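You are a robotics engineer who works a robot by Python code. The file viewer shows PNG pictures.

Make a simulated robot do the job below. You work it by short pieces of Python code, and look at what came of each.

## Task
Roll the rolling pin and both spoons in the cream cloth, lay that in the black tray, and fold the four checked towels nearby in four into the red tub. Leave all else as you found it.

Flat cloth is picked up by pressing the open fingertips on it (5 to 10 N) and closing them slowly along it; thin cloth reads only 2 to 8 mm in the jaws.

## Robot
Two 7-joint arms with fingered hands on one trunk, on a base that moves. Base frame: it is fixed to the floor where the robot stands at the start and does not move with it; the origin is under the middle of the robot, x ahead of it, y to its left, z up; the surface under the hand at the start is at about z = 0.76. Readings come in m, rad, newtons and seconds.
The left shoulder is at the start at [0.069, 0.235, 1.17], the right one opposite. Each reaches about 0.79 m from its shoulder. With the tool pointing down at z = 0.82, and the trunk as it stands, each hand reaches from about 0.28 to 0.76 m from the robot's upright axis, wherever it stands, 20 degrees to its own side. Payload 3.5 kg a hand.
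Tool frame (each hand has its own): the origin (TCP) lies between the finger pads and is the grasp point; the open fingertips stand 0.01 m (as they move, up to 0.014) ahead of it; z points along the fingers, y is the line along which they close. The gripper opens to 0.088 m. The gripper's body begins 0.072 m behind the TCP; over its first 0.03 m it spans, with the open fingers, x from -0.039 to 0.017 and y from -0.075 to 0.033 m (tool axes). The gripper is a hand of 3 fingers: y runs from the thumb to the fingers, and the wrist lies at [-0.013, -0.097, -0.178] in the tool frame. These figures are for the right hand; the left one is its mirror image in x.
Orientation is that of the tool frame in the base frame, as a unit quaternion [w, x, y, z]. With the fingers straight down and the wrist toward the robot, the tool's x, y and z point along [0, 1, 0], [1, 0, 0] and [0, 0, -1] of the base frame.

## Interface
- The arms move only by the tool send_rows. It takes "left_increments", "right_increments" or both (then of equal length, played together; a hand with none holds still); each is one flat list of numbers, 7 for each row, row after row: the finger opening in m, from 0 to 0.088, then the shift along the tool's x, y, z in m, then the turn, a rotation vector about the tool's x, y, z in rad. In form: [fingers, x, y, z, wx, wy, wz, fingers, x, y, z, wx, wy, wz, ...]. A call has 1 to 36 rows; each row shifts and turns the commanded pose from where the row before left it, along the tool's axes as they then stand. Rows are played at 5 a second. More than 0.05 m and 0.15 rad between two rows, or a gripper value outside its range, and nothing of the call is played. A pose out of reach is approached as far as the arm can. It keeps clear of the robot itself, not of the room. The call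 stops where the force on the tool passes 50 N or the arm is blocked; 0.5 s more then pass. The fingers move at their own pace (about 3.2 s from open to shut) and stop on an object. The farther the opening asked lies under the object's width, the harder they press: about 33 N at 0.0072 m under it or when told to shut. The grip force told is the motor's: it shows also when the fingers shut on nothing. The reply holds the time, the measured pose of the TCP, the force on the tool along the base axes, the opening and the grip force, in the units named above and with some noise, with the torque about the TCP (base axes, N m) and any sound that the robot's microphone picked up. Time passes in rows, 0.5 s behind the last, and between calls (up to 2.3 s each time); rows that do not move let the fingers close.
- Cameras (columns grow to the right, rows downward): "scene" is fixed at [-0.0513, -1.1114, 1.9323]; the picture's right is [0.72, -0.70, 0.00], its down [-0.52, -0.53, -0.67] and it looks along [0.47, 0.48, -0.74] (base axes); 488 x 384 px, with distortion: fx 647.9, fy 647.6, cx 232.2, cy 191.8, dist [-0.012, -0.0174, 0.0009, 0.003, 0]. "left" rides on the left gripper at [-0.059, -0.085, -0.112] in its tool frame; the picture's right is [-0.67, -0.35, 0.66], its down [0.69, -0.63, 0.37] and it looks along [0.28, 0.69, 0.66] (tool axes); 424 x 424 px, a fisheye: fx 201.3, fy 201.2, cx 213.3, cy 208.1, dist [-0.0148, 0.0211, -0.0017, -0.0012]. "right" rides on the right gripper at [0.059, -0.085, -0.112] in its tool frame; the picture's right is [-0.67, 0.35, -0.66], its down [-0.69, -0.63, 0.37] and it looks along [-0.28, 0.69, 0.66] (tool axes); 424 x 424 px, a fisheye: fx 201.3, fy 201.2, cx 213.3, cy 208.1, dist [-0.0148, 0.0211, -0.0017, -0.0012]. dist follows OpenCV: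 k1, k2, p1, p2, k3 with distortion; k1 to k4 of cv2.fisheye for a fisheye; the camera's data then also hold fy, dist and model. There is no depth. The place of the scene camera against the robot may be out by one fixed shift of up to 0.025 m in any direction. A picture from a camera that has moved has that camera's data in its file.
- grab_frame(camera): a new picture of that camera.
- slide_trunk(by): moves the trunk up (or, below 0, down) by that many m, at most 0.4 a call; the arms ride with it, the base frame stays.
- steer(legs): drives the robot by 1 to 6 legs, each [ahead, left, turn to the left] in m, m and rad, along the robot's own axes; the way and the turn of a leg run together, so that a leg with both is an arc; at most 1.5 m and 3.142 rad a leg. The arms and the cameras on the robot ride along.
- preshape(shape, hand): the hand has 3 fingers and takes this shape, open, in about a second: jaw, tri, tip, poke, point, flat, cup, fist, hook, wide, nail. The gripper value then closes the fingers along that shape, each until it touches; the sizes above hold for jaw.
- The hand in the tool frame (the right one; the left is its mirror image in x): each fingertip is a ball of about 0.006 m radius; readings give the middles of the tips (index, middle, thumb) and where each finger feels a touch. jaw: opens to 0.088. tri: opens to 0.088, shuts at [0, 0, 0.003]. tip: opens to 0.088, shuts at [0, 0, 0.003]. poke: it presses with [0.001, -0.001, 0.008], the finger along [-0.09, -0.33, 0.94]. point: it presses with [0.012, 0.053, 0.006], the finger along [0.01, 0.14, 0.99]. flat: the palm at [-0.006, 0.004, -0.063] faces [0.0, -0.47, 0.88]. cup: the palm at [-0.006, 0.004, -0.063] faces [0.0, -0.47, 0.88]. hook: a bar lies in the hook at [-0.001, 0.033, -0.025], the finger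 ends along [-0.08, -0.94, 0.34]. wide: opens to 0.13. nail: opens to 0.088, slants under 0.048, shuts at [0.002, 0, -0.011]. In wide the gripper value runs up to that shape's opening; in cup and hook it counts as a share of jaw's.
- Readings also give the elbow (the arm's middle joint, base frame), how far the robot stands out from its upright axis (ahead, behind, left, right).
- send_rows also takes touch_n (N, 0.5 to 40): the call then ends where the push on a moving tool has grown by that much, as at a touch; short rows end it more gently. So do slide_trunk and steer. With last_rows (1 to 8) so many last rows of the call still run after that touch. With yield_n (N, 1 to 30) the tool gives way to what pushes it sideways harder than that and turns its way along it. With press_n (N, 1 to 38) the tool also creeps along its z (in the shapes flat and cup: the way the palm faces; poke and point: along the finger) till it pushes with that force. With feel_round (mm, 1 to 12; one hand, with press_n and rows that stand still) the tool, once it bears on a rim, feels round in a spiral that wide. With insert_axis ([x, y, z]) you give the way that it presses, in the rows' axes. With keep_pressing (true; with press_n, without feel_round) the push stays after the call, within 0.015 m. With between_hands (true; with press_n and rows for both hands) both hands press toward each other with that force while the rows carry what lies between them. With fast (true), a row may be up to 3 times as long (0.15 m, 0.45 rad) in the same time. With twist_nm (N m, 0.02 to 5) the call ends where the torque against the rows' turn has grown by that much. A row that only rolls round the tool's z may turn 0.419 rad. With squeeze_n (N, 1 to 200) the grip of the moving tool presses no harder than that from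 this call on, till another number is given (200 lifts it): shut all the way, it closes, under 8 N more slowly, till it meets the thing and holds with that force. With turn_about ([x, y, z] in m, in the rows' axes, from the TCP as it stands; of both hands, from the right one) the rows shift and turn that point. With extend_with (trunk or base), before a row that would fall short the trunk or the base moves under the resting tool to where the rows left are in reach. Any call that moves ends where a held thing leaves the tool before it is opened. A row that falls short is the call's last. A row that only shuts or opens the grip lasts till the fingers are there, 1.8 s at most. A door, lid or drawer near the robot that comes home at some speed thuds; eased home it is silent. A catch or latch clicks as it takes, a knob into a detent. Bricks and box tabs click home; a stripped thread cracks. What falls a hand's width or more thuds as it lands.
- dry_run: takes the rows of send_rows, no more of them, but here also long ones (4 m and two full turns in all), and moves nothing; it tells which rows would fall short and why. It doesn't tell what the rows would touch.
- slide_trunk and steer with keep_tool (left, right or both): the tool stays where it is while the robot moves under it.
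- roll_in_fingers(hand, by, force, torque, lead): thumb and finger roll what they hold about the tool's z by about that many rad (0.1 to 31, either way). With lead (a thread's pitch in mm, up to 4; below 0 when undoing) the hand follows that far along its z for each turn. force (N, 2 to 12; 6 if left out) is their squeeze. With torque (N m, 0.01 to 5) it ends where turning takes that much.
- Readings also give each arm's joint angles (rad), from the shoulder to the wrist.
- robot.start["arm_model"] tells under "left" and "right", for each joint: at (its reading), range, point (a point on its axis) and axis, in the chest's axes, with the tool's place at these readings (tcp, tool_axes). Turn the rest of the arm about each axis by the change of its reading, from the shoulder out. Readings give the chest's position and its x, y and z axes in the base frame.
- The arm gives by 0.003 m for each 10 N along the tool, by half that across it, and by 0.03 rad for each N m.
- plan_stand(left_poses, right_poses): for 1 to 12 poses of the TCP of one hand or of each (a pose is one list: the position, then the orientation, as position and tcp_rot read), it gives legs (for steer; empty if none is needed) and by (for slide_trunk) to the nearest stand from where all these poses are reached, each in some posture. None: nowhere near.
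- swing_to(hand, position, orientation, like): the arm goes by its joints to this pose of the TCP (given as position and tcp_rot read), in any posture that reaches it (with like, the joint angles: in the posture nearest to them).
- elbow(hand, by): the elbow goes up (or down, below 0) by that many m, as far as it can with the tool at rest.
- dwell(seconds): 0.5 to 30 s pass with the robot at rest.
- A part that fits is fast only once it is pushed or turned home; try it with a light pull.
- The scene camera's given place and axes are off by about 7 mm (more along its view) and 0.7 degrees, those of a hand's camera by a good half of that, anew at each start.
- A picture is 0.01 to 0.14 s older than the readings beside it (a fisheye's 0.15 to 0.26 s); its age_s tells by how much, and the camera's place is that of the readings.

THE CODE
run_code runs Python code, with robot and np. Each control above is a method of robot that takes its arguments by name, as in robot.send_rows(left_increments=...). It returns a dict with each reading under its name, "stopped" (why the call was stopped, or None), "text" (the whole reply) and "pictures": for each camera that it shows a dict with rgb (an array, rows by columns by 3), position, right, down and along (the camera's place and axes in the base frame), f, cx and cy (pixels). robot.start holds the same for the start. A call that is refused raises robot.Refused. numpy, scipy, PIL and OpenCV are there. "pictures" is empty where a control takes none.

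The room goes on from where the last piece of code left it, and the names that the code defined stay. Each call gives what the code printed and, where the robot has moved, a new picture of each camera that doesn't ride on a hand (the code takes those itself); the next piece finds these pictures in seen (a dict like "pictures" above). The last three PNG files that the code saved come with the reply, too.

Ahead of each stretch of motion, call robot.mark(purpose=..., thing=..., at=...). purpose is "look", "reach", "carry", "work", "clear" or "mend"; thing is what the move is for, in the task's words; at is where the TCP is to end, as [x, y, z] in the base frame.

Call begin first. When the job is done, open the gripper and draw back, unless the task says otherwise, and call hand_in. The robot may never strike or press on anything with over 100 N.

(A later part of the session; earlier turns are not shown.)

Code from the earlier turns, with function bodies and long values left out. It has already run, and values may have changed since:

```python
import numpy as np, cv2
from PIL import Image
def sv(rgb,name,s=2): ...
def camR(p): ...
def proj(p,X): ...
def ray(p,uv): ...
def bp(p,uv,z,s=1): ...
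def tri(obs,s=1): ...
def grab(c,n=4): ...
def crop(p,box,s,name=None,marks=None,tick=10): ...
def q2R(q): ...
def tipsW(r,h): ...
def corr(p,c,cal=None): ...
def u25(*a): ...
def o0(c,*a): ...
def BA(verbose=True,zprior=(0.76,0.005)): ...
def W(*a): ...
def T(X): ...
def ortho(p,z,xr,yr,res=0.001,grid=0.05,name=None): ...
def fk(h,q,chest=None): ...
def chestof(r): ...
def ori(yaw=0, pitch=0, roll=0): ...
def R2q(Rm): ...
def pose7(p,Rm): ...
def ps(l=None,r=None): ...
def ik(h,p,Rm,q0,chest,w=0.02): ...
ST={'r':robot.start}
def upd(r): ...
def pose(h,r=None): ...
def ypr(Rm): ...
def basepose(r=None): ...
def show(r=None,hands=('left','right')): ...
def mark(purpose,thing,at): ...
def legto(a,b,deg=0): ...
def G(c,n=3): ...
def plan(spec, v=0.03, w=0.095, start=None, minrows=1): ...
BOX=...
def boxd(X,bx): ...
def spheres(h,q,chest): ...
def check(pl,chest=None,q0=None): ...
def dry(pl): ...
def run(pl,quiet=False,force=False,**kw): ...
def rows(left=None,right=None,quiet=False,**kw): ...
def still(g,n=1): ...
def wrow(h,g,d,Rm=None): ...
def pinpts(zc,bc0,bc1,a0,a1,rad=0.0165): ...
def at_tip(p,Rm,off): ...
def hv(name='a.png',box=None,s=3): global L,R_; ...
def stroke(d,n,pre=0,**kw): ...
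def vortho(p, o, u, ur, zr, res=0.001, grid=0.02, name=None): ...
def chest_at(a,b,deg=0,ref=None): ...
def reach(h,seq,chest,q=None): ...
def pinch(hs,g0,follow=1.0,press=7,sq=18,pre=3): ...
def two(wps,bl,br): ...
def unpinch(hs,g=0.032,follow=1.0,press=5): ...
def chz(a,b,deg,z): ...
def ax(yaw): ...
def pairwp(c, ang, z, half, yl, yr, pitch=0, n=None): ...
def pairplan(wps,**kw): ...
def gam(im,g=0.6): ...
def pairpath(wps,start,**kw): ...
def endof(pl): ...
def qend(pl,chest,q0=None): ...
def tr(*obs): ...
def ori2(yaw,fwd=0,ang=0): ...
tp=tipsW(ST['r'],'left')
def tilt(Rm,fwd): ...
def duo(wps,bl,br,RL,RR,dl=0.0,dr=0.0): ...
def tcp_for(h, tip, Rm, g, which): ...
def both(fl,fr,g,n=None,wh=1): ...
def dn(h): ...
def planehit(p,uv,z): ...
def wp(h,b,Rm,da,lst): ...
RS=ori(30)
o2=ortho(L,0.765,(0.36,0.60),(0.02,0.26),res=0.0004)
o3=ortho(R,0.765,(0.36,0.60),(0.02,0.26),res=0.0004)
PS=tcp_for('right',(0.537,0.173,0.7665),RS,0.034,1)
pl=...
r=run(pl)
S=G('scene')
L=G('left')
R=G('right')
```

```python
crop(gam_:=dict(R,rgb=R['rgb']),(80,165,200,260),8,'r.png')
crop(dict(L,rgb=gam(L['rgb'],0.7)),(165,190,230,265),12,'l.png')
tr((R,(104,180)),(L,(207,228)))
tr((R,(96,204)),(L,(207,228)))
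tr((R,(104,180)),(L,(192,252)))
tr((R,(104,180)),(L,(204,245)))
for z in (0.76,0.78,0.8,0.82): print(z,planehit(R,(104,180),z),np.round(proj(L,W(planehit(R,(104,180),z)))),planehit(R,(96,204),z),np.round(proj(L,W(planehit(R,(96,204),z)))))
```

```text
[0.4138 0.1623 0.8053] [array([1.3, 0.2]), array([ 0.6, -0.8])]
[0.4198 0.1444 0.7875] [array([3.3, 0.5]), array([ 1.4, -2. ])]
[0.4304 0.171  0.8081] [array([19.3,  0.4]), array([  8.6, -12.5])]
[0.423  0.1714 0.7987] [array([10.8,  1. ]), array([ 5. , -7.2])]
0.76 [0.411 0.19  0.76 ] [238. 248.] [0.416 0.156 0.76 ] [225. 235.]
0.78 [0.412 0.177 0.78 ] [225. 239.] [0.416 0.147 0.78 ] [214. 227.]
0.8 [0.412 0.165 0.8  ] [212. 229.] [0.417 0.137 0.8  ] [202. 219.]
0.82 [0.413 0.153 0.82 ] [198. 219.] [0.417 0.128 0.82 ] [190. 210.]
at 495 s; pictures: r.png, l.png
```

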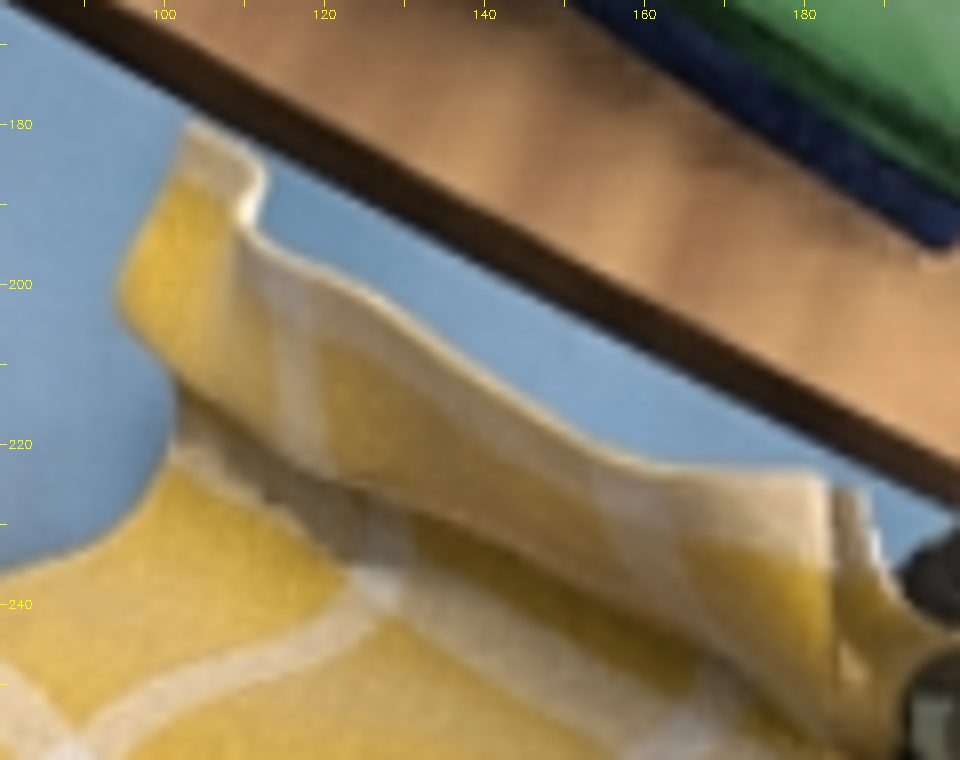

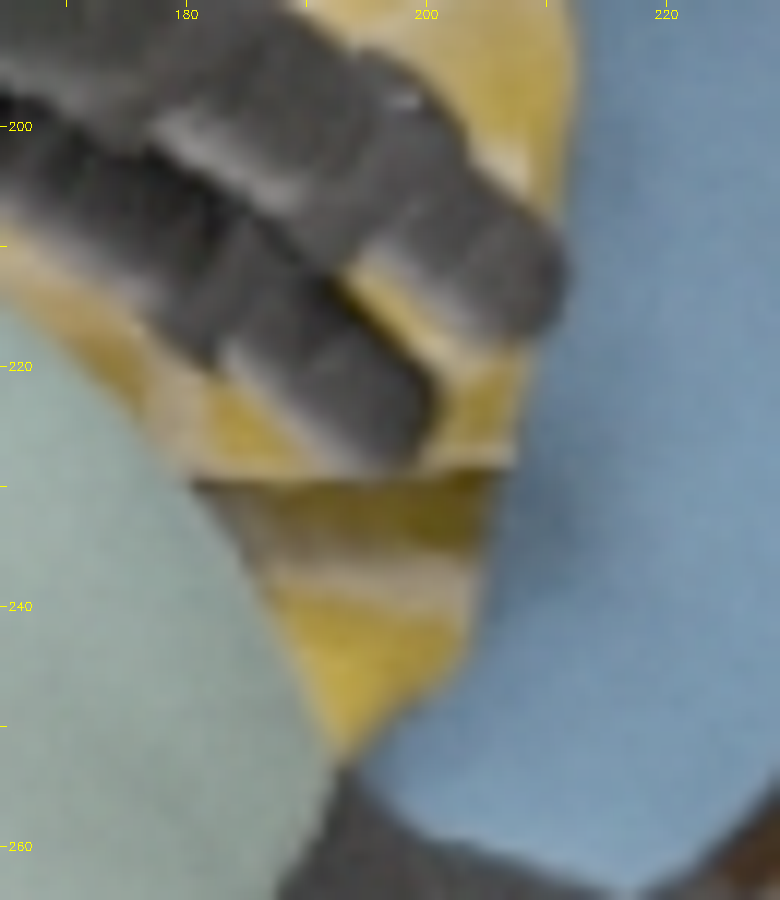

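```python
mark('reach','open corner of the yellow checked towel',(0.455,0.215,0.835))
pl=plan({'left':[((0.455,0.215,0.835),ori(-100),0.05)]},v=0.025)
check(pl)
r=run(pl)
L0=L
L=G('left');R=G('right')
crop(dict(L,rgb=gam(L['rgb'],0.7)),(130,130,300,290),6,'l.png')
```

```text
left rows 4 ikerr 0.0000 q [ 1.38  1.09 -2.13  1.68 -0.55  0.57  1.06] {}
t=496.1 stopped: None base [ 0.085 -0.021 -0.251] chest [ 0.075 -0.019  1.241] trunk [-0.316, 0.139]
  left [0.4553 0.2148 0.8348] ypr [-99.8   0.   -0.1] gap 0.0489 gF 0.0 F [-0.5  1.9  0.8] elb [0.354 0.42  1.247] q [ 1.38  1.1  -2.13  1.69 -0.55  0.57  1.06]
  > left joints allow a turn about the tool's z of: [2.094, -2.618]
at 496 s; pictures: scene, l.png
```

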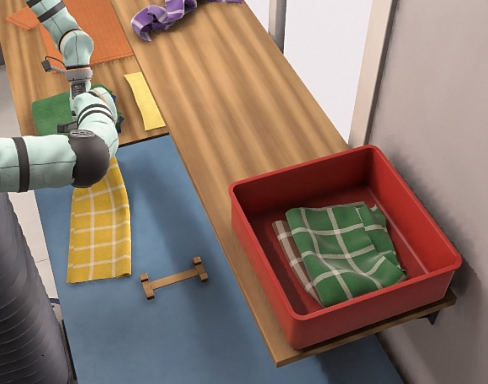

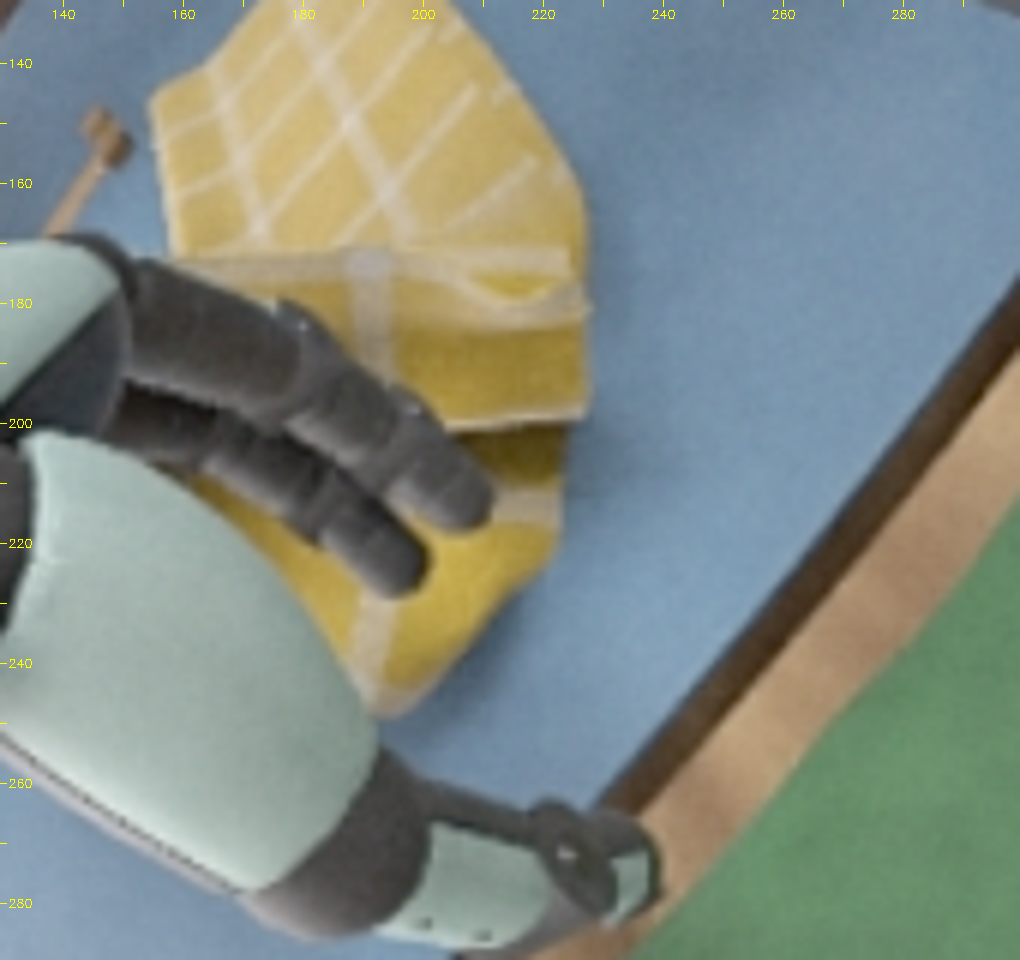

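```python
tr((L0,(203,245)),(L,(222,222)))
tr((L0,(207,228)),(L,(227.5,198.5)),(R,(104,180)))
for z in (0.76,0.775,0.79): print(z,planehit(L,(195,249),z),planehit(L,(222,222),z),np.round(proj(L0,W(planehit(L,(195,249),z)))))
crop(dict(L,rgb=gam(L['rgb'],0.7)),(0,0,424,424),2.3,'l.png',tick=20)
```

```text
[0.4609 0.133  0.7538] [array([0.5, 0.2]), array([-0.6, -0.2])]
[0.4182 0.1631 0.8033] [array([-0.3,  2.3]), array([ 3.5, -7.3]), array([4.8, 2.9])]
0.76 [0.514 0.133 0.76 ] [0.459 0.14  0.76 ] [182. 264.]
0.775 [0.505 0.147 0.775] [0.455 0.154 0.775] [181. 266.]
0.79 [0.497 0.162 0.79 ] [0.451 0.168 0.79 ] [180. 268.]
at 496 s; pictures: l.png
```

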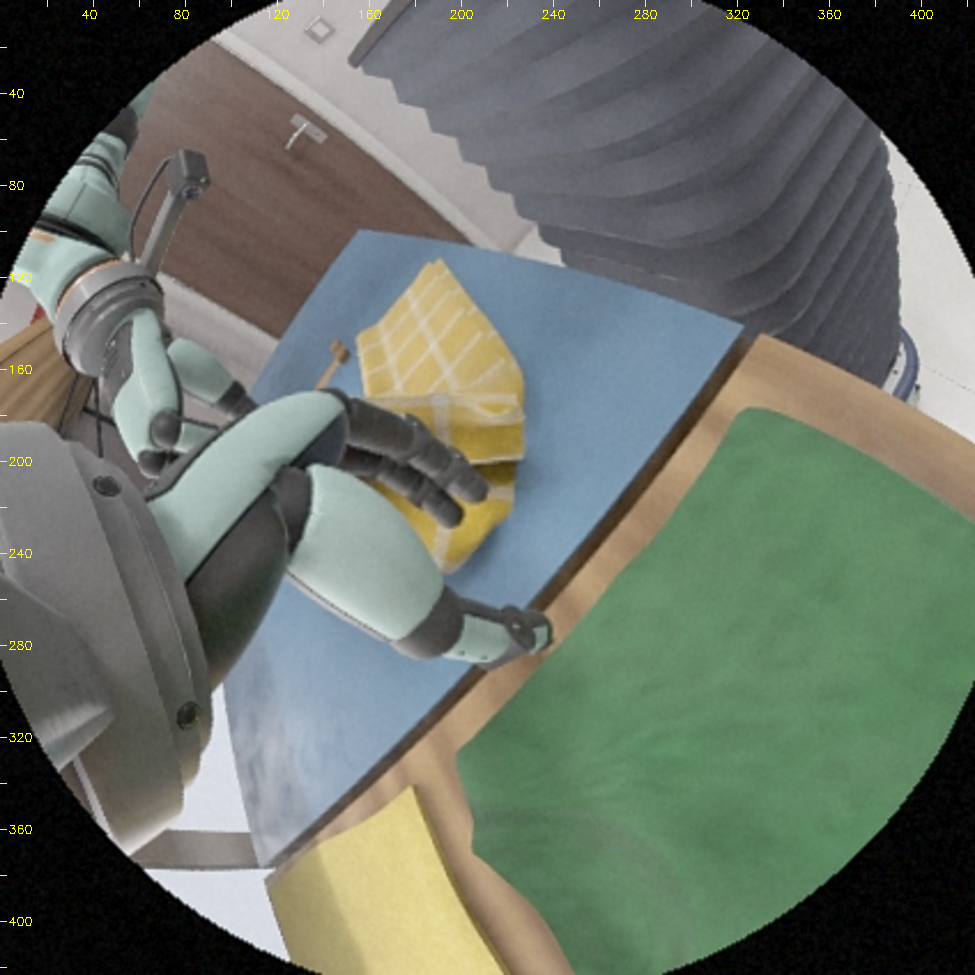

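```python
tr((R,(104,180)),(L,(227.5,198.5)))
tr((R,(94,201)),(L,(227,181)))
tr((R,(127,237)),(L,(191,173)))
tr((R,(101,221)),(L,(224,171)))
tr((R,(115,196)),(L0,(179,228)))
tr((R,(72,242)),(L,(218,156)))
# epipolar help
for nm,uv in (('hump',(94,201)),('s1',(115,196)),('s2',(157,221)),('cross',(127,237)),('e7',(101,221))):
    print(nm,[(tuple(planehit(R,uv,z)),tuple(np.round(proj(L,W(planehit(R,uv,z)))))) for z in (0.79,0.81,0.83,0.85)])
```

```text
[0.4194 0.1644 0.8026] [array([6.1, 2.7]), array([ 3.9, -5.6])]
[0.4131 0.1407 0.797 ] [array([-0.2, -0.1]), array([-0.1,  0.2])]
[0.4413 0.1112 0.8258] [array([-11.5,  -4.7]), array([-6.4,  5.9])]
[0.4168 0.1255 0.7981] [array([-10.1,  -5.6]), array([-6.1,  7. ])]
[0.4348 0.1434 0.8265] [array([7.4, 0.6]), array([ 3.1, -3.8])]
[0.4026 0.0953 0.7966] [array([-7.8, -4.4]), array([-3.6,  4.9])]
hump [((np.float64(0.413), np.float64(0.144), np.float64(0.79)), (np.float64(232.0), np.float64(185.0))), ((np.float64(0.414), np.float64(0.135), np.float64(0.81)), (np.float64(217.0), np.float64(174.0))), ((np.float64(0.414), np.float64(0.125), np.float64(0.83)), (np.float64(201.0), np.float64(163.0))), ((np.float64(0.415), np.float64(0.116), np.float64(0.85)), (np.float64(184.0), np.float64(152.0)))]
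s1 [((np.float64(0.431), np.float64(0.161), np.float64(0.79)), (np.float64(230.0), np.float64(205.0))), ((np.float64(0.43), np.float64(0.15), np.float64(0.81)), (np.float64(214.0), np.float64(192.0))), ((np.float64(0.428), np.float64(0.138), np.float64(0.83)), (np.float64(198.0), np.float64(177.0))), ((np.float64(0.427), np.float64(0.127), np.float64(0.85)), (np.float64(181.0), np.float64(164.0)))]
s2 [((np.float64(0.486), np.float64(0.158), np.float64(0.79)), (np.float64(199.0), np.float64(240.0))), ((np.float64(0.479), np.float64(0.147), np.float64(0.81)), (np.float64(186.0), np.float64(225.0))), ((np.float64(0.472), np.float64(0.136), np.float64(0.83)), (np.float64(173.0), np.float64(209.0))), ((np.float64(0.465), np.float64(0.125), np.float64(0.85)), (np.float64(160.0), np.float64(192.0)))]
cross [((np.float64(0.459), np.float64(0.125), np.float64(0.79)), (np.float64(201.0), np.float64(208.0))), ((np.float64(0.455), np.float64(0.118), np.float64(0.81)), (np.float64(189.0), np.float64(196.0))), ((np.float64(0.451), np.float64(0.11), np.float64(0.83)), (np.float64(177.0), np.float64(184.0))), ((np.float64(0.447), np.float64(0.103), np.float64(0.85)), (np.float64(164.0), np.float64(171.0)))]
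e7 [((np.float64(0.428), np.float64(0.128), np.float64(0.79)), (np.float64(217.0), np.float64(189.0))), ((np.float64(0.427), np.float64(0.121), np.float64(0.81)), (np.float64(204.0), np.float64(179.0))), ((np.float64(0.426), np.float64(0.113), np.float64(0.83)), (np.float64(190.0), np.float64(167.0))), ((np.float64(0.425), np.float64(0.105), np.float64(0.85)), (np.float64(176.0), np.float64(156.0)))]
at 496 s; pictures: none, as the robot has not moved
```

```python
print(BOX)
RD=tilt(ori(-100,28),28); print(np.round(RD,2),np.round(ypr(RD)))
g=0.04
PD=tcp_for('left',(0.425,0.131,0.814),RD,g,1); print('tcp',PD,'thumb',PD+RD@np.array([0,-(g/2+0.0062),0.003]))
print('cam',PD+RD@np.array([-0.059,-0.085,-0.112]),'wrist',PD+RD@np.array([0.013,-0.097,-0.178]),'body',PD+RD@np.array([0,-0.075,-0.072]))
pl=plan({'left':[(PD-0.035*RD[:,2],RD,g),(PD,RD,g,3)]},v=0.02)
check(pl); print(dry(pl))
```

```text
{'shelf': ((0.592, -0.66, 1.078), (0.9, 1.0, 1.1)), 'table': ((0.307, -0.655, 0.7), (0.885, 1.2, 0.759)), 'wall': ((0.89, -2, 0), (1.0, 2, 2)), 'tubN': ((0.612, -0.66, 1.1), (0.626, -0.4, 1.197)), 'tubF': ((0.86, -0.66, 1.1), (0.875, -0.4, 1.197)), 'tubL': ((0.612, -0.414, 1.1), (0.875, -0.4, 1.197)), 'tubR': ((0.612, -0.66, 1.1), (0.875, -0.646, 1.197)), 'shirts': ((0.335, 0.245, 0.76), (0.58, 0.46, 0.81)), 'strut1': ((0.68, -0.42, 1.04), (0.9, -0.395, 1.08)), 'strut2': ((0.77, -0.42, 0.98), (0.9, -0.395, 1.04)), 'tray': ((0.72, -0.495, 0.76), (0.855, -0.115, 0.8))}
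[[ 0.87 -0.36  0.34]
 [-0.17 -0.87 -0.46]
 [ 0.46  0.34 -0.82]] [-112.   20.   29.]
tcp [0.4316 0.1555 0.8066] thumb [0.4419 0.1769 0.7951]
cam [0.3721 0.2915 0.8418] wrist [0.4164 0.3199 0.9249] body [0.4336 0.254  0.8398]
left rows 10 ikerr 0.0000 q [ 0.72  1.12 -1.51  1.65 -0.33  0.65  0.16] {'shirts': (0.01, 'cam', 10)}
every row is in reach
at 496 s; pictures: scene
```

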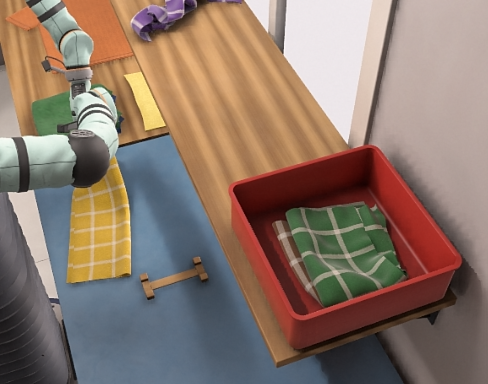

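```python
RD=tilt(ori(-96,22),26)
PD=tcp_for('left',(0.425,0.131,0.814),RD,g,1); print('tcp',PD,'thumb',PD+RD@np.array([0,-(g/2+0.0062),0.003]))
pl=plan({'left':[(PD-0.03*RD[:,2]+[0.005,0.008,0],RD,g),(PD,RD,g,3)]},v=0.02)
check(pl)
mark('reach','open corner of the yellow checked towel',PD)
r=run(pl)
L=G('left');R=G('right')
crop(dict(L,rgb=gam(L['rgb'],0.7)),(130,150,300,320),5.5,'l.png')
crop(R,(60,130,220,270),6,'r.png')
```

```text
tcp [0.4287 0.1565 0.808 ] thumb [0.4364 0.1795 0.7977]
left rows 9 ikerr 0.0000 q [ 0.68  1.15 -1.47  1.76 -0.34  0.45  0.32] {'shirts': (0.02, 'cam', 9)}
t=498.3 stopped: None base [ 0.085 -0.021 -0.251] chest [ 0.074 -0.019  1.241] trunk [-0.316, 0.139]
  left [0.4279 0.1562 0.8083] ypr [-105.5   17.1   27.6] gap 0.0402 gF 0.1 F [0.8 2.  1.1] elb [0.26  0.468 1.137] q [ 0.67  1.16 -1.47  1.77 -0.33  0.45  0.3 ]
  > left joints allow a turn about the tool's z of: [2.967, -2.094]
at 498 s; pictures: scene, l.png, r.png
```

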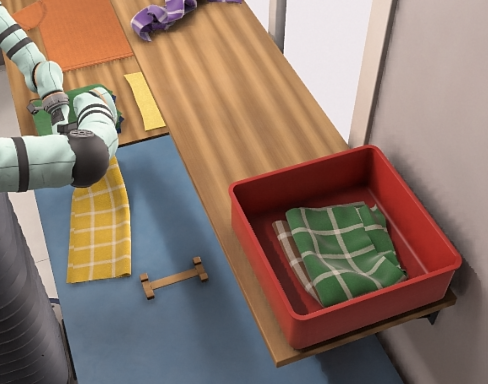

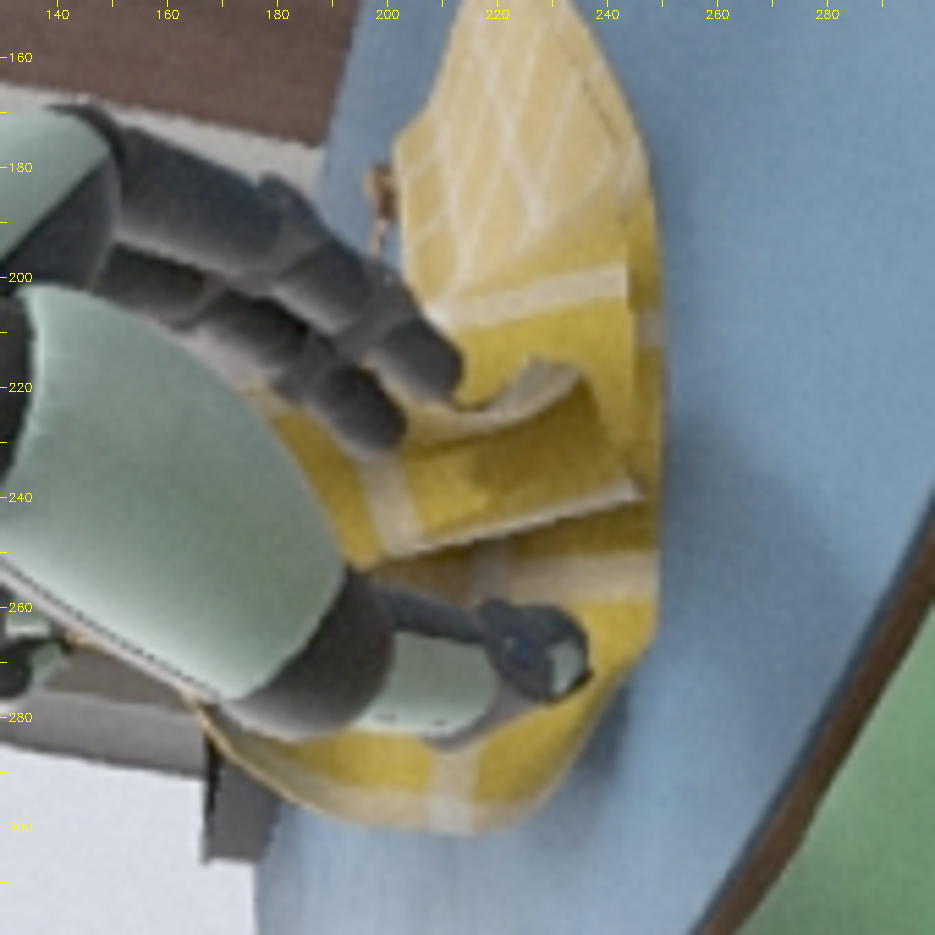

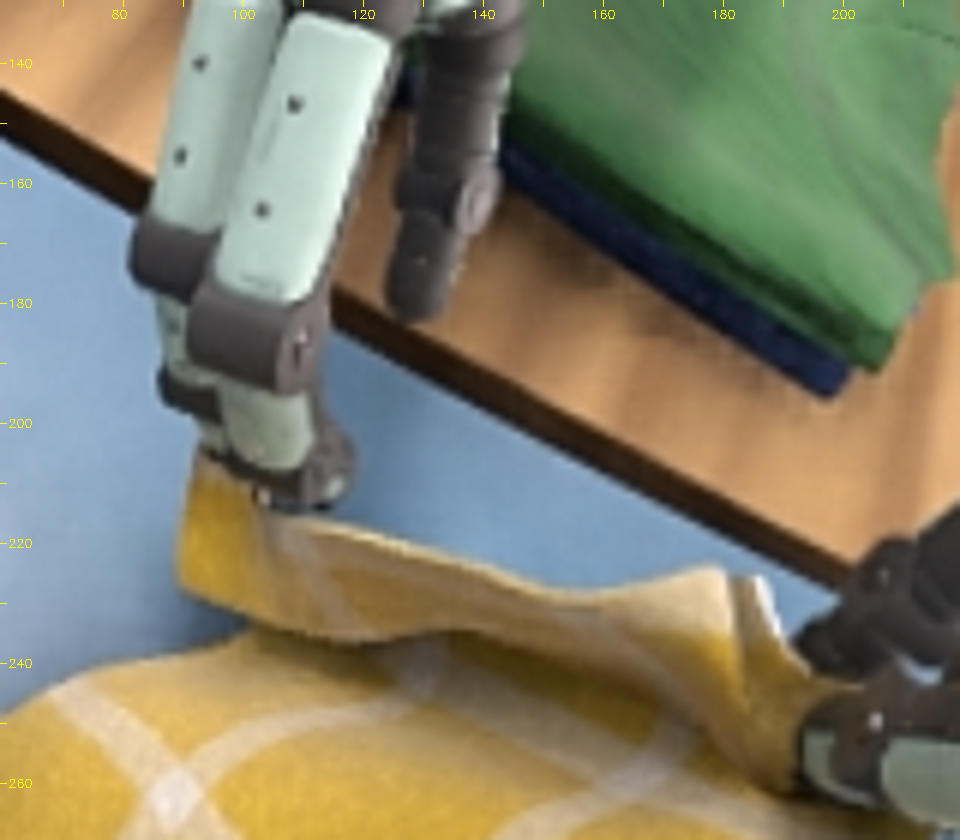

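```python
p,Rm=pose('left')
def rel(X): return np.round(Rm.T@(X-p),3)
for ob in [((R,(93.5,204)),(L,(246,239))),((R,(89,227)),(L,(235,217))),((R,(107,215)),(L,(204,250))),((R,(131,242)),(L,(214,207))),((R,(100,236)),(L,(243,200)))]:
    X=tr(*ob); print('   tool',rel(X))
tp=tipsW('left') if True else None
print(T(np.array(tp)))
print([np.round(proj(R,t),0) for t in tp],[np.round(proj(L,t),0) for t in tp])
crop(R,(70,180,150,260),11,'r.png')
crop(dict(L,rgb=gam(L['rgb'],0.8)),(175,190,265,280),10,'l.png')
```

```text
[0.4186 0.1488 0.7783] [array([4.9, 0.2]), array([ 2.1, -6.2])]
   tool [-0.021  0.     0.025]
[0.4191 0.1194 0.7828] [array([-0.6, -0.1]), array([-0.2,  0.6])]
   tool [-0.015  0.029  0.032]
[0.4388 0.1359 0.8059] [array([ 9.9, -1. ]), array([ 4.4, -9.9])]
   tool [0.011 0.015 0.014]
[0.4389 0.108  0.8079] [array([-24. ,  -2.2]), array([-10.9,  18.6])]
   tool [0.015 0.041 0.023]
[0.4183 0.1134 0.779 ] [array([-15. ,  -3.1]), array([-6., 15.])]
   tool [-0.017  0.033  0.037]
Traceback (most recent call last):
  File "code217", line 5, in <module>
    tp=tipsW('left') if True else None
       ~~~~~^^^^^^^^
TypeError: tipsW() missing 1 required positional argument: 'h'
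at 498 s; pictures: none, as the robot has not moved
```

```python
tp=tipsW(ST['r'],'left')
print(np.round(T(np.array(tp)),3))
print([np.round(proj(R,t),0) for t in tp],[np.round(proj(L,t),0) for t in tp])
crop(R,(70,160,160,260),9,'r.png',marks=[proj(R,t) for t in tp])
crop(dict(L,rgb=gam(L['rgb'],0.8)),(175,190,265,290),9,'l.png',marks=[proj(L,t) for t in tp])
```

```text
[[0.418 0.132 0.812]
 [0.431 0.13  0.818]
 [0.436 0.18  0.799]]
[array([ 97., 205.]), array([110., 211.]), array([128., 181.])] [array([208., 216.]), array([197., 227.]), array([227., 269.])]
at 498 s; pictures: r.png, l.png
```

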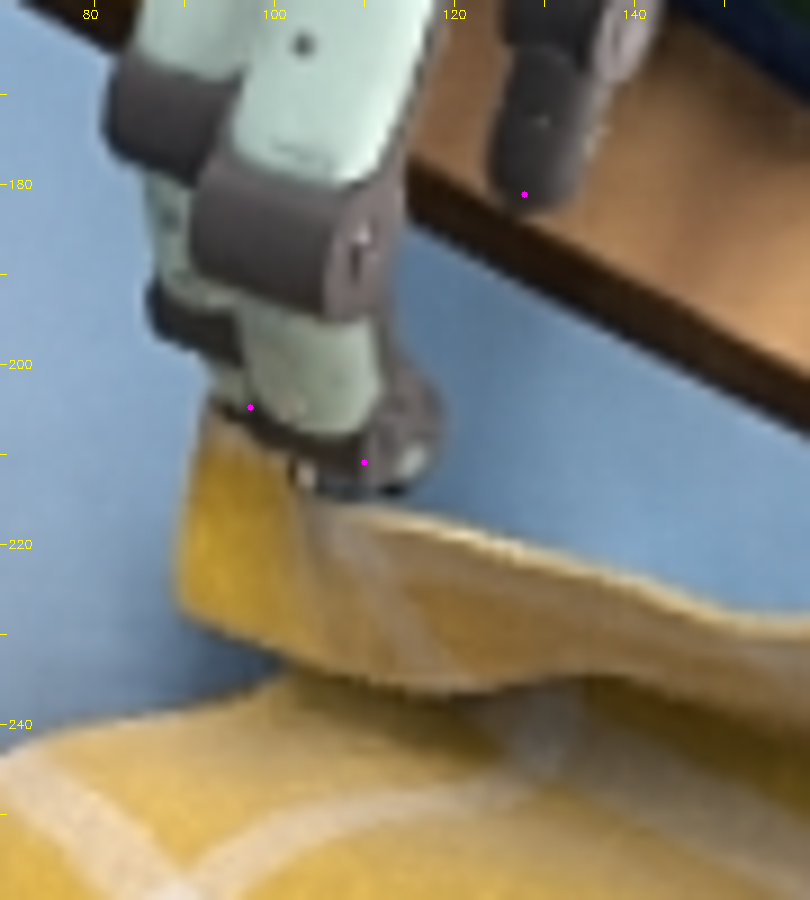

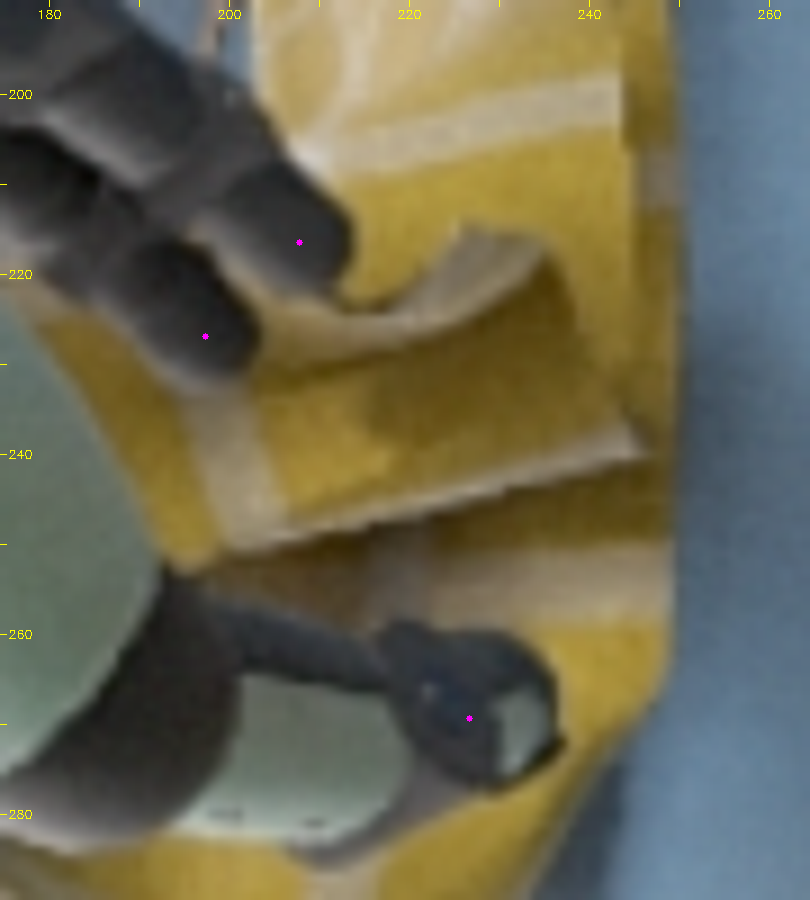

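```python
mark('work','yellow checked towel',(0.49,0.055,0.935))
pl=plan({'right':[((0.495,0.09,0.905),ori(80),0),((0.49,0.055,0.935),ori(88),0)],
         'left':[((0.44,0.18,0.85),tilt(ori(-98,24),22),0.05),((0.46,0.175,0.885),tilt(ori(-100,28),18),0.06)]},v=0.02)
check(pl)
r=run(pl)
S=G('scene');L=G('left');R=G('right')
crop(dict(L,rgb=gam(L['rgb'],0.7)),(110,130,330,340),4.4,'l.png')
crop(R,(40,150,240,330),5,'r.png')
crop(S,(40,105,175,300),5,'s.png')
```

```text
right rows 5 ikerr 0.0000 q [ 1.39  0.52 -1.53  1.62  1.73 -0.74 -0.03] {'shelf': (0.04, 'wrist', 5)}
left rows 5 ikerr 0.0000 q [ 0.94  1.24 -1.56  1.7  -0.43  0.83  0.48] {'shirts': (0.02, 'cam', 0)}
t=499.8 stopped: None base [ 0.085 -0.021 -0.251] chest [ 0.075 -0.02   1.241] trunk [-0.316, 0.139]
  right [0.4901 0.0547 0.935 ] ypr [88.   0.4  0.1] gap 0.0 gF 19.7 F [ 2.1  1.9 -1.3] elb [ 0.426 -0.305  1.214] q [ 1.44  0.52 -1.59  1.62  1.75 -0.68 -0.04]
  left [0.4605 0.1753 0.8855] ypr [-108.2   23.4   19. ] gap 0.0594 gF 0.1 F [-0.5  0.6 -1.5] elb [0.289 0.469 1.196] q [ 0.95  1.25 -1.57  1.71 -0.42  0.83  0.48]
  > left joints allow a turn about the tool's z of: [3.142, -3.142]
  > right joints allow a turn about the tool's z of: [0.0, -1.92]
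at 500 s; pictures: scene, l.png, r.png, s.png
```

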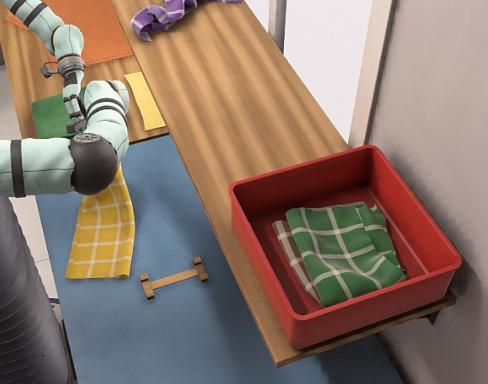

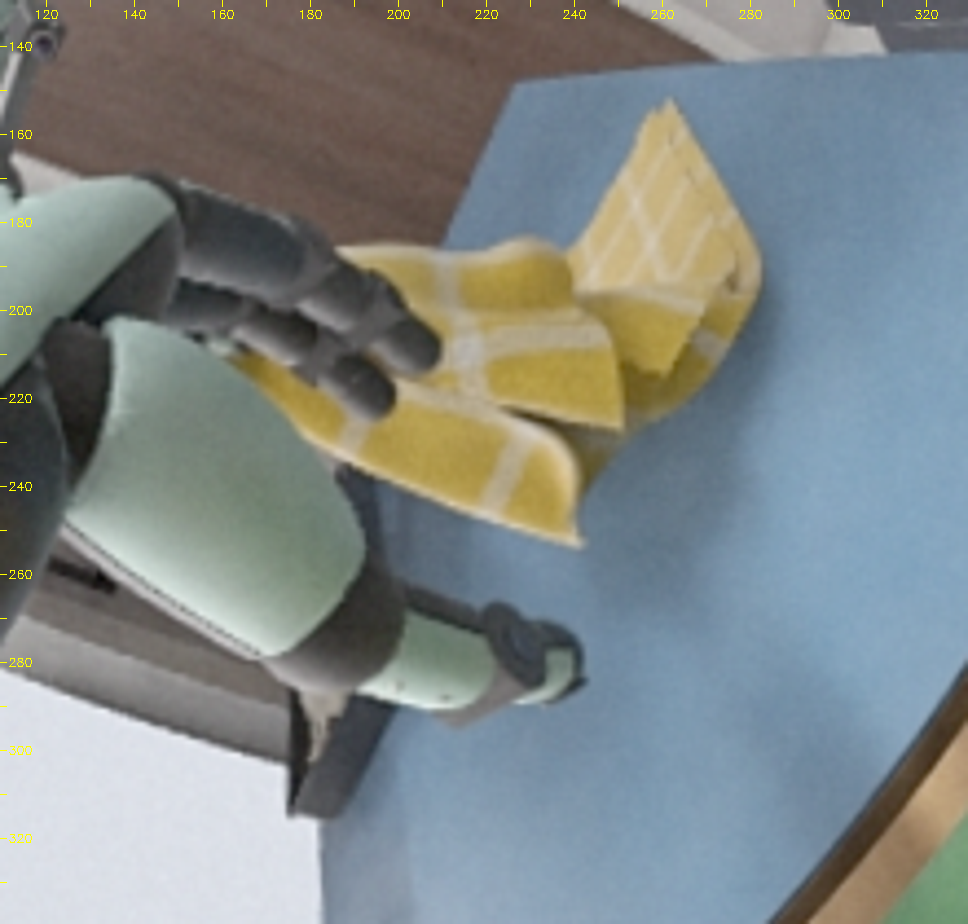

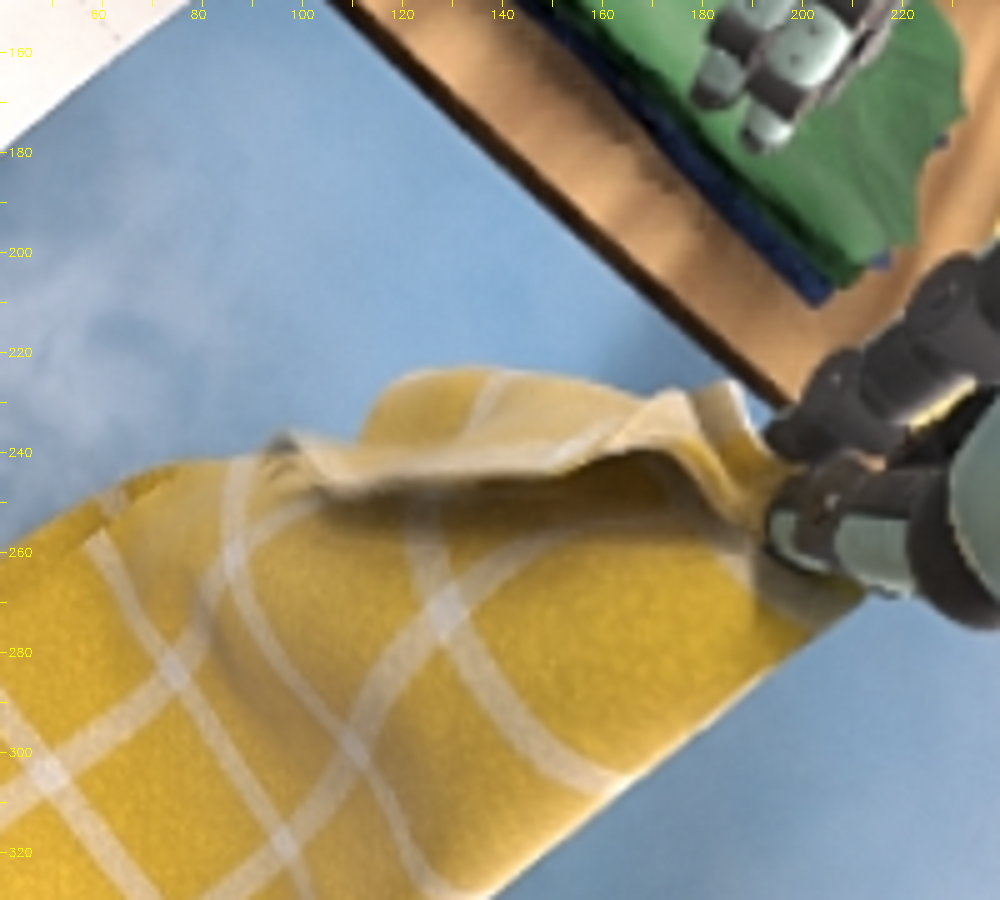

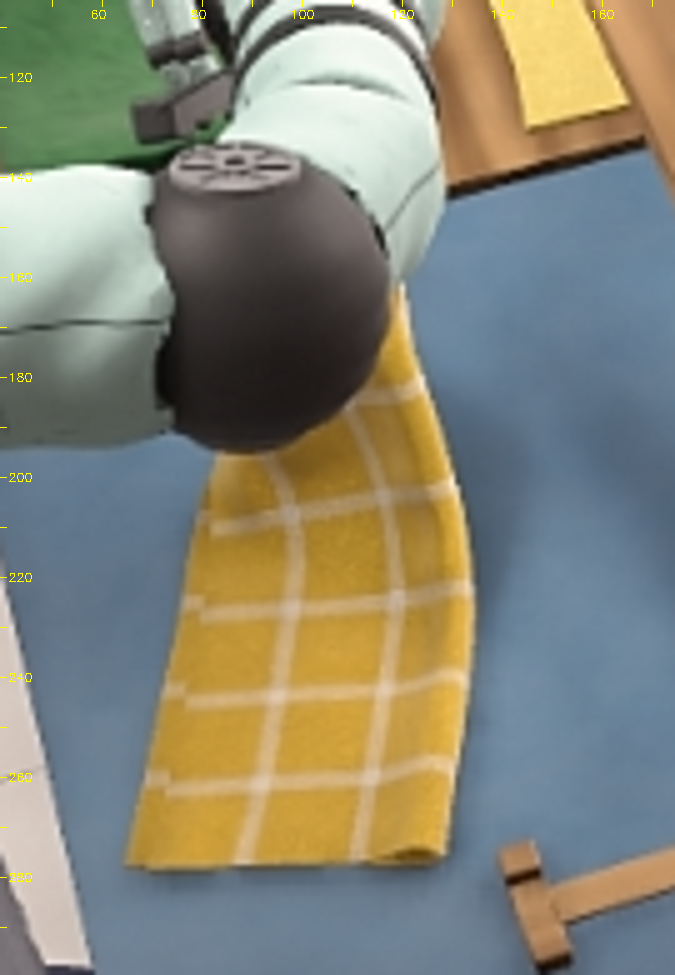

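```python
def epi(p,uv,q,zs=(0.77,0.79,0.81,0.83,0.85,0.87,0.89,0.91)):
    return [(z,[float(v) for v in planehit(p,uv,z)[:2]],[int(v) for v in np.round(proj(q,W(planehit(p,uv,z))))]) for z in zs]
for nm,uv in (('Dtip',(96,237)),('e105',(105,247)),('e150',(150,241)),('bulge',(138,225)),('bulgeEnd',(113,236)),('5th',(88,242)),('crease',(175,229))):
    print(nm,epi(R,uv,L))
print(T(L['position']),T(R['position']))
crop(dict(L,rgb=gam(L['rgb'],0.9)),(160,165,295,270),7.5,'l.png')
crop(R,(70,205,210,290),7,'r.png')
```

```text
Dtip [(0.77, [0.422, 0.065], [287, 211]), (0.79, [0.423, 0.059], [274, 205]), (0.81, [0.424, 0.052], [261, 200]), (0.83, [0.424, 0.046], [248, 193]), (0.85, [0.425, 0.04], [234, 188]), (0.87, [0.425, 0.033], [221, 181]), (0.89, [0.426, 0.027], [208, 176]), (0.91, [0.427, 0.021], [195, 171])]
e105 [(0.77, [0.44, 0.063], [281, 221]), (0.79, [0.44, 0.056], [268, 215]), (0.81, [0.439, 0.05], [256, 208]), (0.83, [0.438, 0.044], [243, 202]), (0.85, [0.438, 0.038], [230, 195]), (0.87, [0.437, 0.032], [217, 189]), (0.89, [0.436, 0.026], [205, 182]), (0.91, [0.436, 0.019], [192, 176])]
e150 [(0.77, [0.489, 0.116], [279, 268]), (0.79, [0.485, 0.106], [266, 258]), (0.81, [0.48, 0.096], [253, 247]), (0.83, [0.476, 0.086], [239, 236]), (0.85, [0.472, 0.076], [225, 225]), (0.87, [0.468, 0.065], [211, 215]), (0.89, [0.464, 0.055], [198, 204]), (0.91, [0.459, 0.045], [186, 194])]
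bulge [(0.77, [0.46, 0.123], [293, 252]), (0.79, [0.457, 0.113], [279, 242]), (0.81, [0.455, 0.102], [263, 232]), (0.83, [0.453, 0.092], [248, 222]), (0.85, [0.451, 0.081], [233, 212]), (0.87, [0.449, 0.07], [218, 203]), (0.89, [0.447, 0.06], [203, 194]), (0.91, [0.445, 0.049], [190, 185])]
bulgeEnd [(0.77, [0.44, 0.083], [287, 226]), (0.79, [0.439, 0.075], [274, 219]), (0.81, [0.439, 0.068], [260, 212]), (0.83, [0.438, 0.06], [246, 205]), (0.85, [0.437, 0.052], [233, 197]), (0.87, [0.437, 0.045], [219, 190]), (0.89, [0.436, 0.037], [205, 183]), (0.91, [0.435, 0.029], [193, 176])]
5th [(0.77, [0.418, 0.052], [284, 206]), (0.79, [0.419, 0.047], [272, 201]), (0.81, [0.42, 0.041], [260, 195]), (0.83, [0.421, 0.036], [247, 190]), (0.85, [0.422, 0.03], [234, 185]), (0.87, [0.423, 0.025], [221, 179]), (0.89, [0.424, 0.02], [208, 174]), (0.91, [0.425, 0.014], [195, 169])]
crease [(0.77, [0.513, 0.163], [284, 305]), (0.79, [0.507, 0.15], [269, 292]), (0.81, [0.501, 0.136], [254, 277]), (0.83, [0.495, 0.123], [239, 263]), (0.85, [0.489, 0.109], [223, 248]), (0.87, [0.483, 0.096], [209, 233]), (0.89, [0.477, 0.082], [195, 219]), (0.91, [0.471, 0.068], [182, 206])]
[0.4054 0.3169 0.9275] [ 0.431  -0.0219  1.0435]
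at 500 s; pictures: l.png, r.png
```

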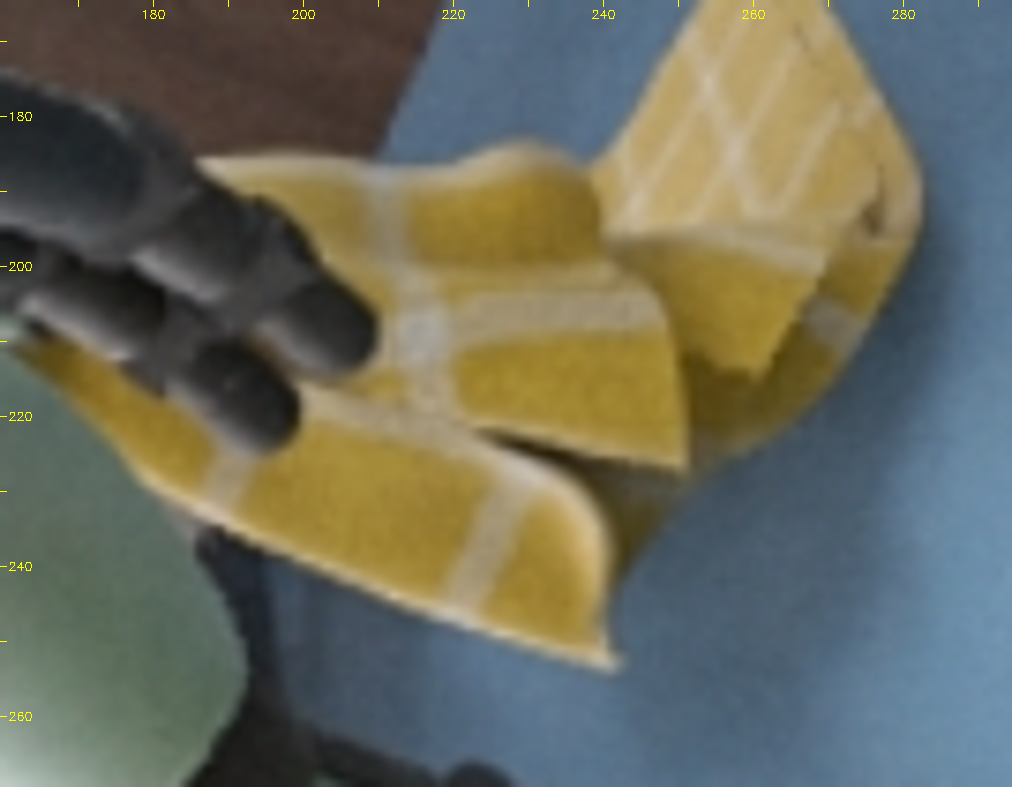

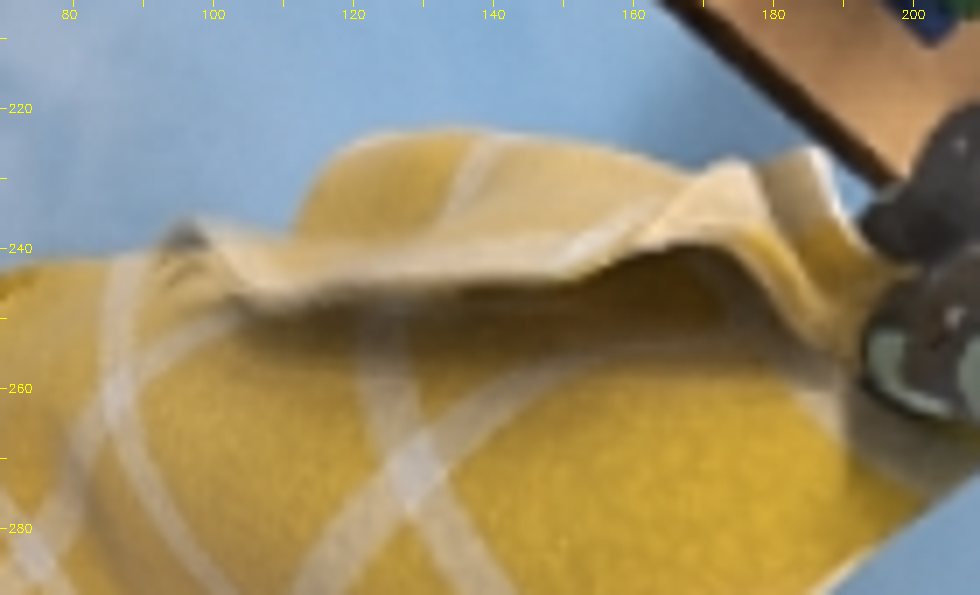

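```python
RZ=ori(25,0,-70); print(np.round(RZ,2))
PZ=np.array([0.481,0.046,0.886])
pl=plan({'left':[((0.455,0.16,0.905),ori(-45,15,-25),0.07),(PZ-0.075*RZ[:,2],RZ,0.072),(PZ,RZ,0.072,4)]},v=0.025,w=0.12)
check(pl); print(dry(pl))
P_=pl['left']['P']; R_=pl['left']['R']
for k in range(0,len(P_),2):
    print(k,np.round(P_[k],3),'fing',np.round(P_[k]+R_[k]@[0,0.045,0],3),'knuck',np.round(P_[k]+R_[k]@[0,0.055,-0.04],3),'cam',np.round(P_[k]+R_[k]@[-0.059,-0.085,-0.112],3))
```

```text
[[-0.14  0.91  0.4 ]
 [ 0.31  0.42 -0.85]
 [-0.94  0.   -0.34]]
left rows 28 ikerr 0.0000 q [-0.16  0.33 -0.51  1.96  0.02 -0.38  1.72] {}
every row is in reach
0 [0.461 0.175 0.886] fing [0.448 0.136 0.903] knuck [0.437 0.146 0.942] cam [0.408 0.311 0.931]
2 [0.46  0.174 0.888] fing [0.452 0.134 0.905] knuck [0.443 0.141 0.945] cam [0.4   0.304 0.942]
4 [0.459 0.172 0.892] fing [0.459 0.13  0.909] knuck [0.454 0.135 0.949] cam [0.388 0.29  0.959]
6 [0.458 0.169 0.897] fing [0.468 0.128 0.912] knuck [0.469 0.132 0.953] cam [0.379 0.272 0.977]
8 [0.456 0.165 0.901] fing [0.477 0.127 0.915] knuck [0.484 0.134 0.955] cam [0.373 0.254 0.993]
10 [0.455 0.161 0.905] fing [0.484 0.129 0.917] knuck [0.496 0.139 0.955] cam [0.37  0.24  1.003]
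12 [0.454 0.157 0.906] fing [0.49  0.131 0.917] knuck [0.504 0.147 0.952] cam [0.368 0.228 1.01 ]
14 [0.454 0.152 0.908] fing [0.495 0.135 0.916] knuck [0.508 0.158 0.948] cam [0.365 0.216 1.014]
16 [0.453 0.146 0.909] fing [0.497 0.14  0.915] knuck [0.507 0.169 0.942] cam [0.36  0.205 1.015]
18 [0.452 0.138 0.91 ] fing [0.497 0.143 0.914] knuck [0.502 0.178 0.936] cam [0.353 0.192 1.013]
20 [0.452 0.13  0.911] fing [0.495 0.142 0.913] knuck [0.493 0.18  0.93 ] cam [0.345 0.177 1.009]
22 [0.451 0.119 0.912] fing [0.493 0.137 0.912] knuck [0.487 0.175 0.926] cam [0.34  0.161 1.006]
24 [0.452 0.104 0.911] fing [0.493 0.123 0.911] knuck [0.486 0.162 0.924] cam [0.339 0.146 1.004]
26 [0.468 0.071 0.897] fing [0.509 0.09  0.897] knuck [0.502 0.128 0.911] cam [0.355 0.112 0.991]
28 [0.481 0.046 0.886] fing [0.522 0.065 0.886] knuck [0.515 0.103 0.9  ] cam [0.368 0.087 0.98 ]
at 501 s; pictures: scene
```

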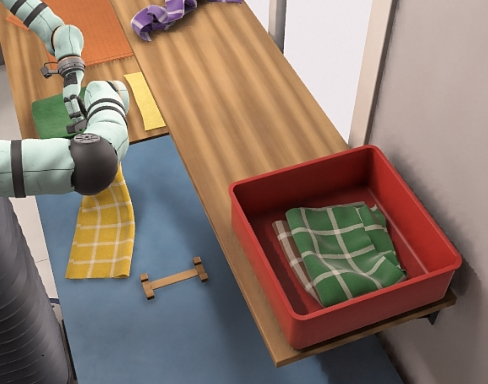

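```python
mark('reach','open corner of the yellow checked towel',PZ)
r=run(pl)
S=G('scene');L=G('left');R=G('right')
crop(dict(L,rgb=gam(L['rgb'],0.8)),(110,130,350,340),4,'l.png')
crop(R,(60,170,240,310),5.5,'r.png')
```

```text
t=507.2 stopped: None base [ 0.085 -0.021 -0.251] chest [ 0.074 -0.02   1.241] trunk [-0.316, 0.139]
  left [0.4805 0.0453 0.8853] ypr [ 24.8   0.2 -69.8] gap 0.071 gF 0.0 F [-2.8  1.6 -1.1] elb [0.064 0.291 0.95 ] q [-0.19  0.28 -0.48  1.96  0.15 -0.38  1.54]
  > left joints allow a turn about the tool's z of: [4.887, -1.047]
at 507 s; pictures: scene, l.png, r.png
```

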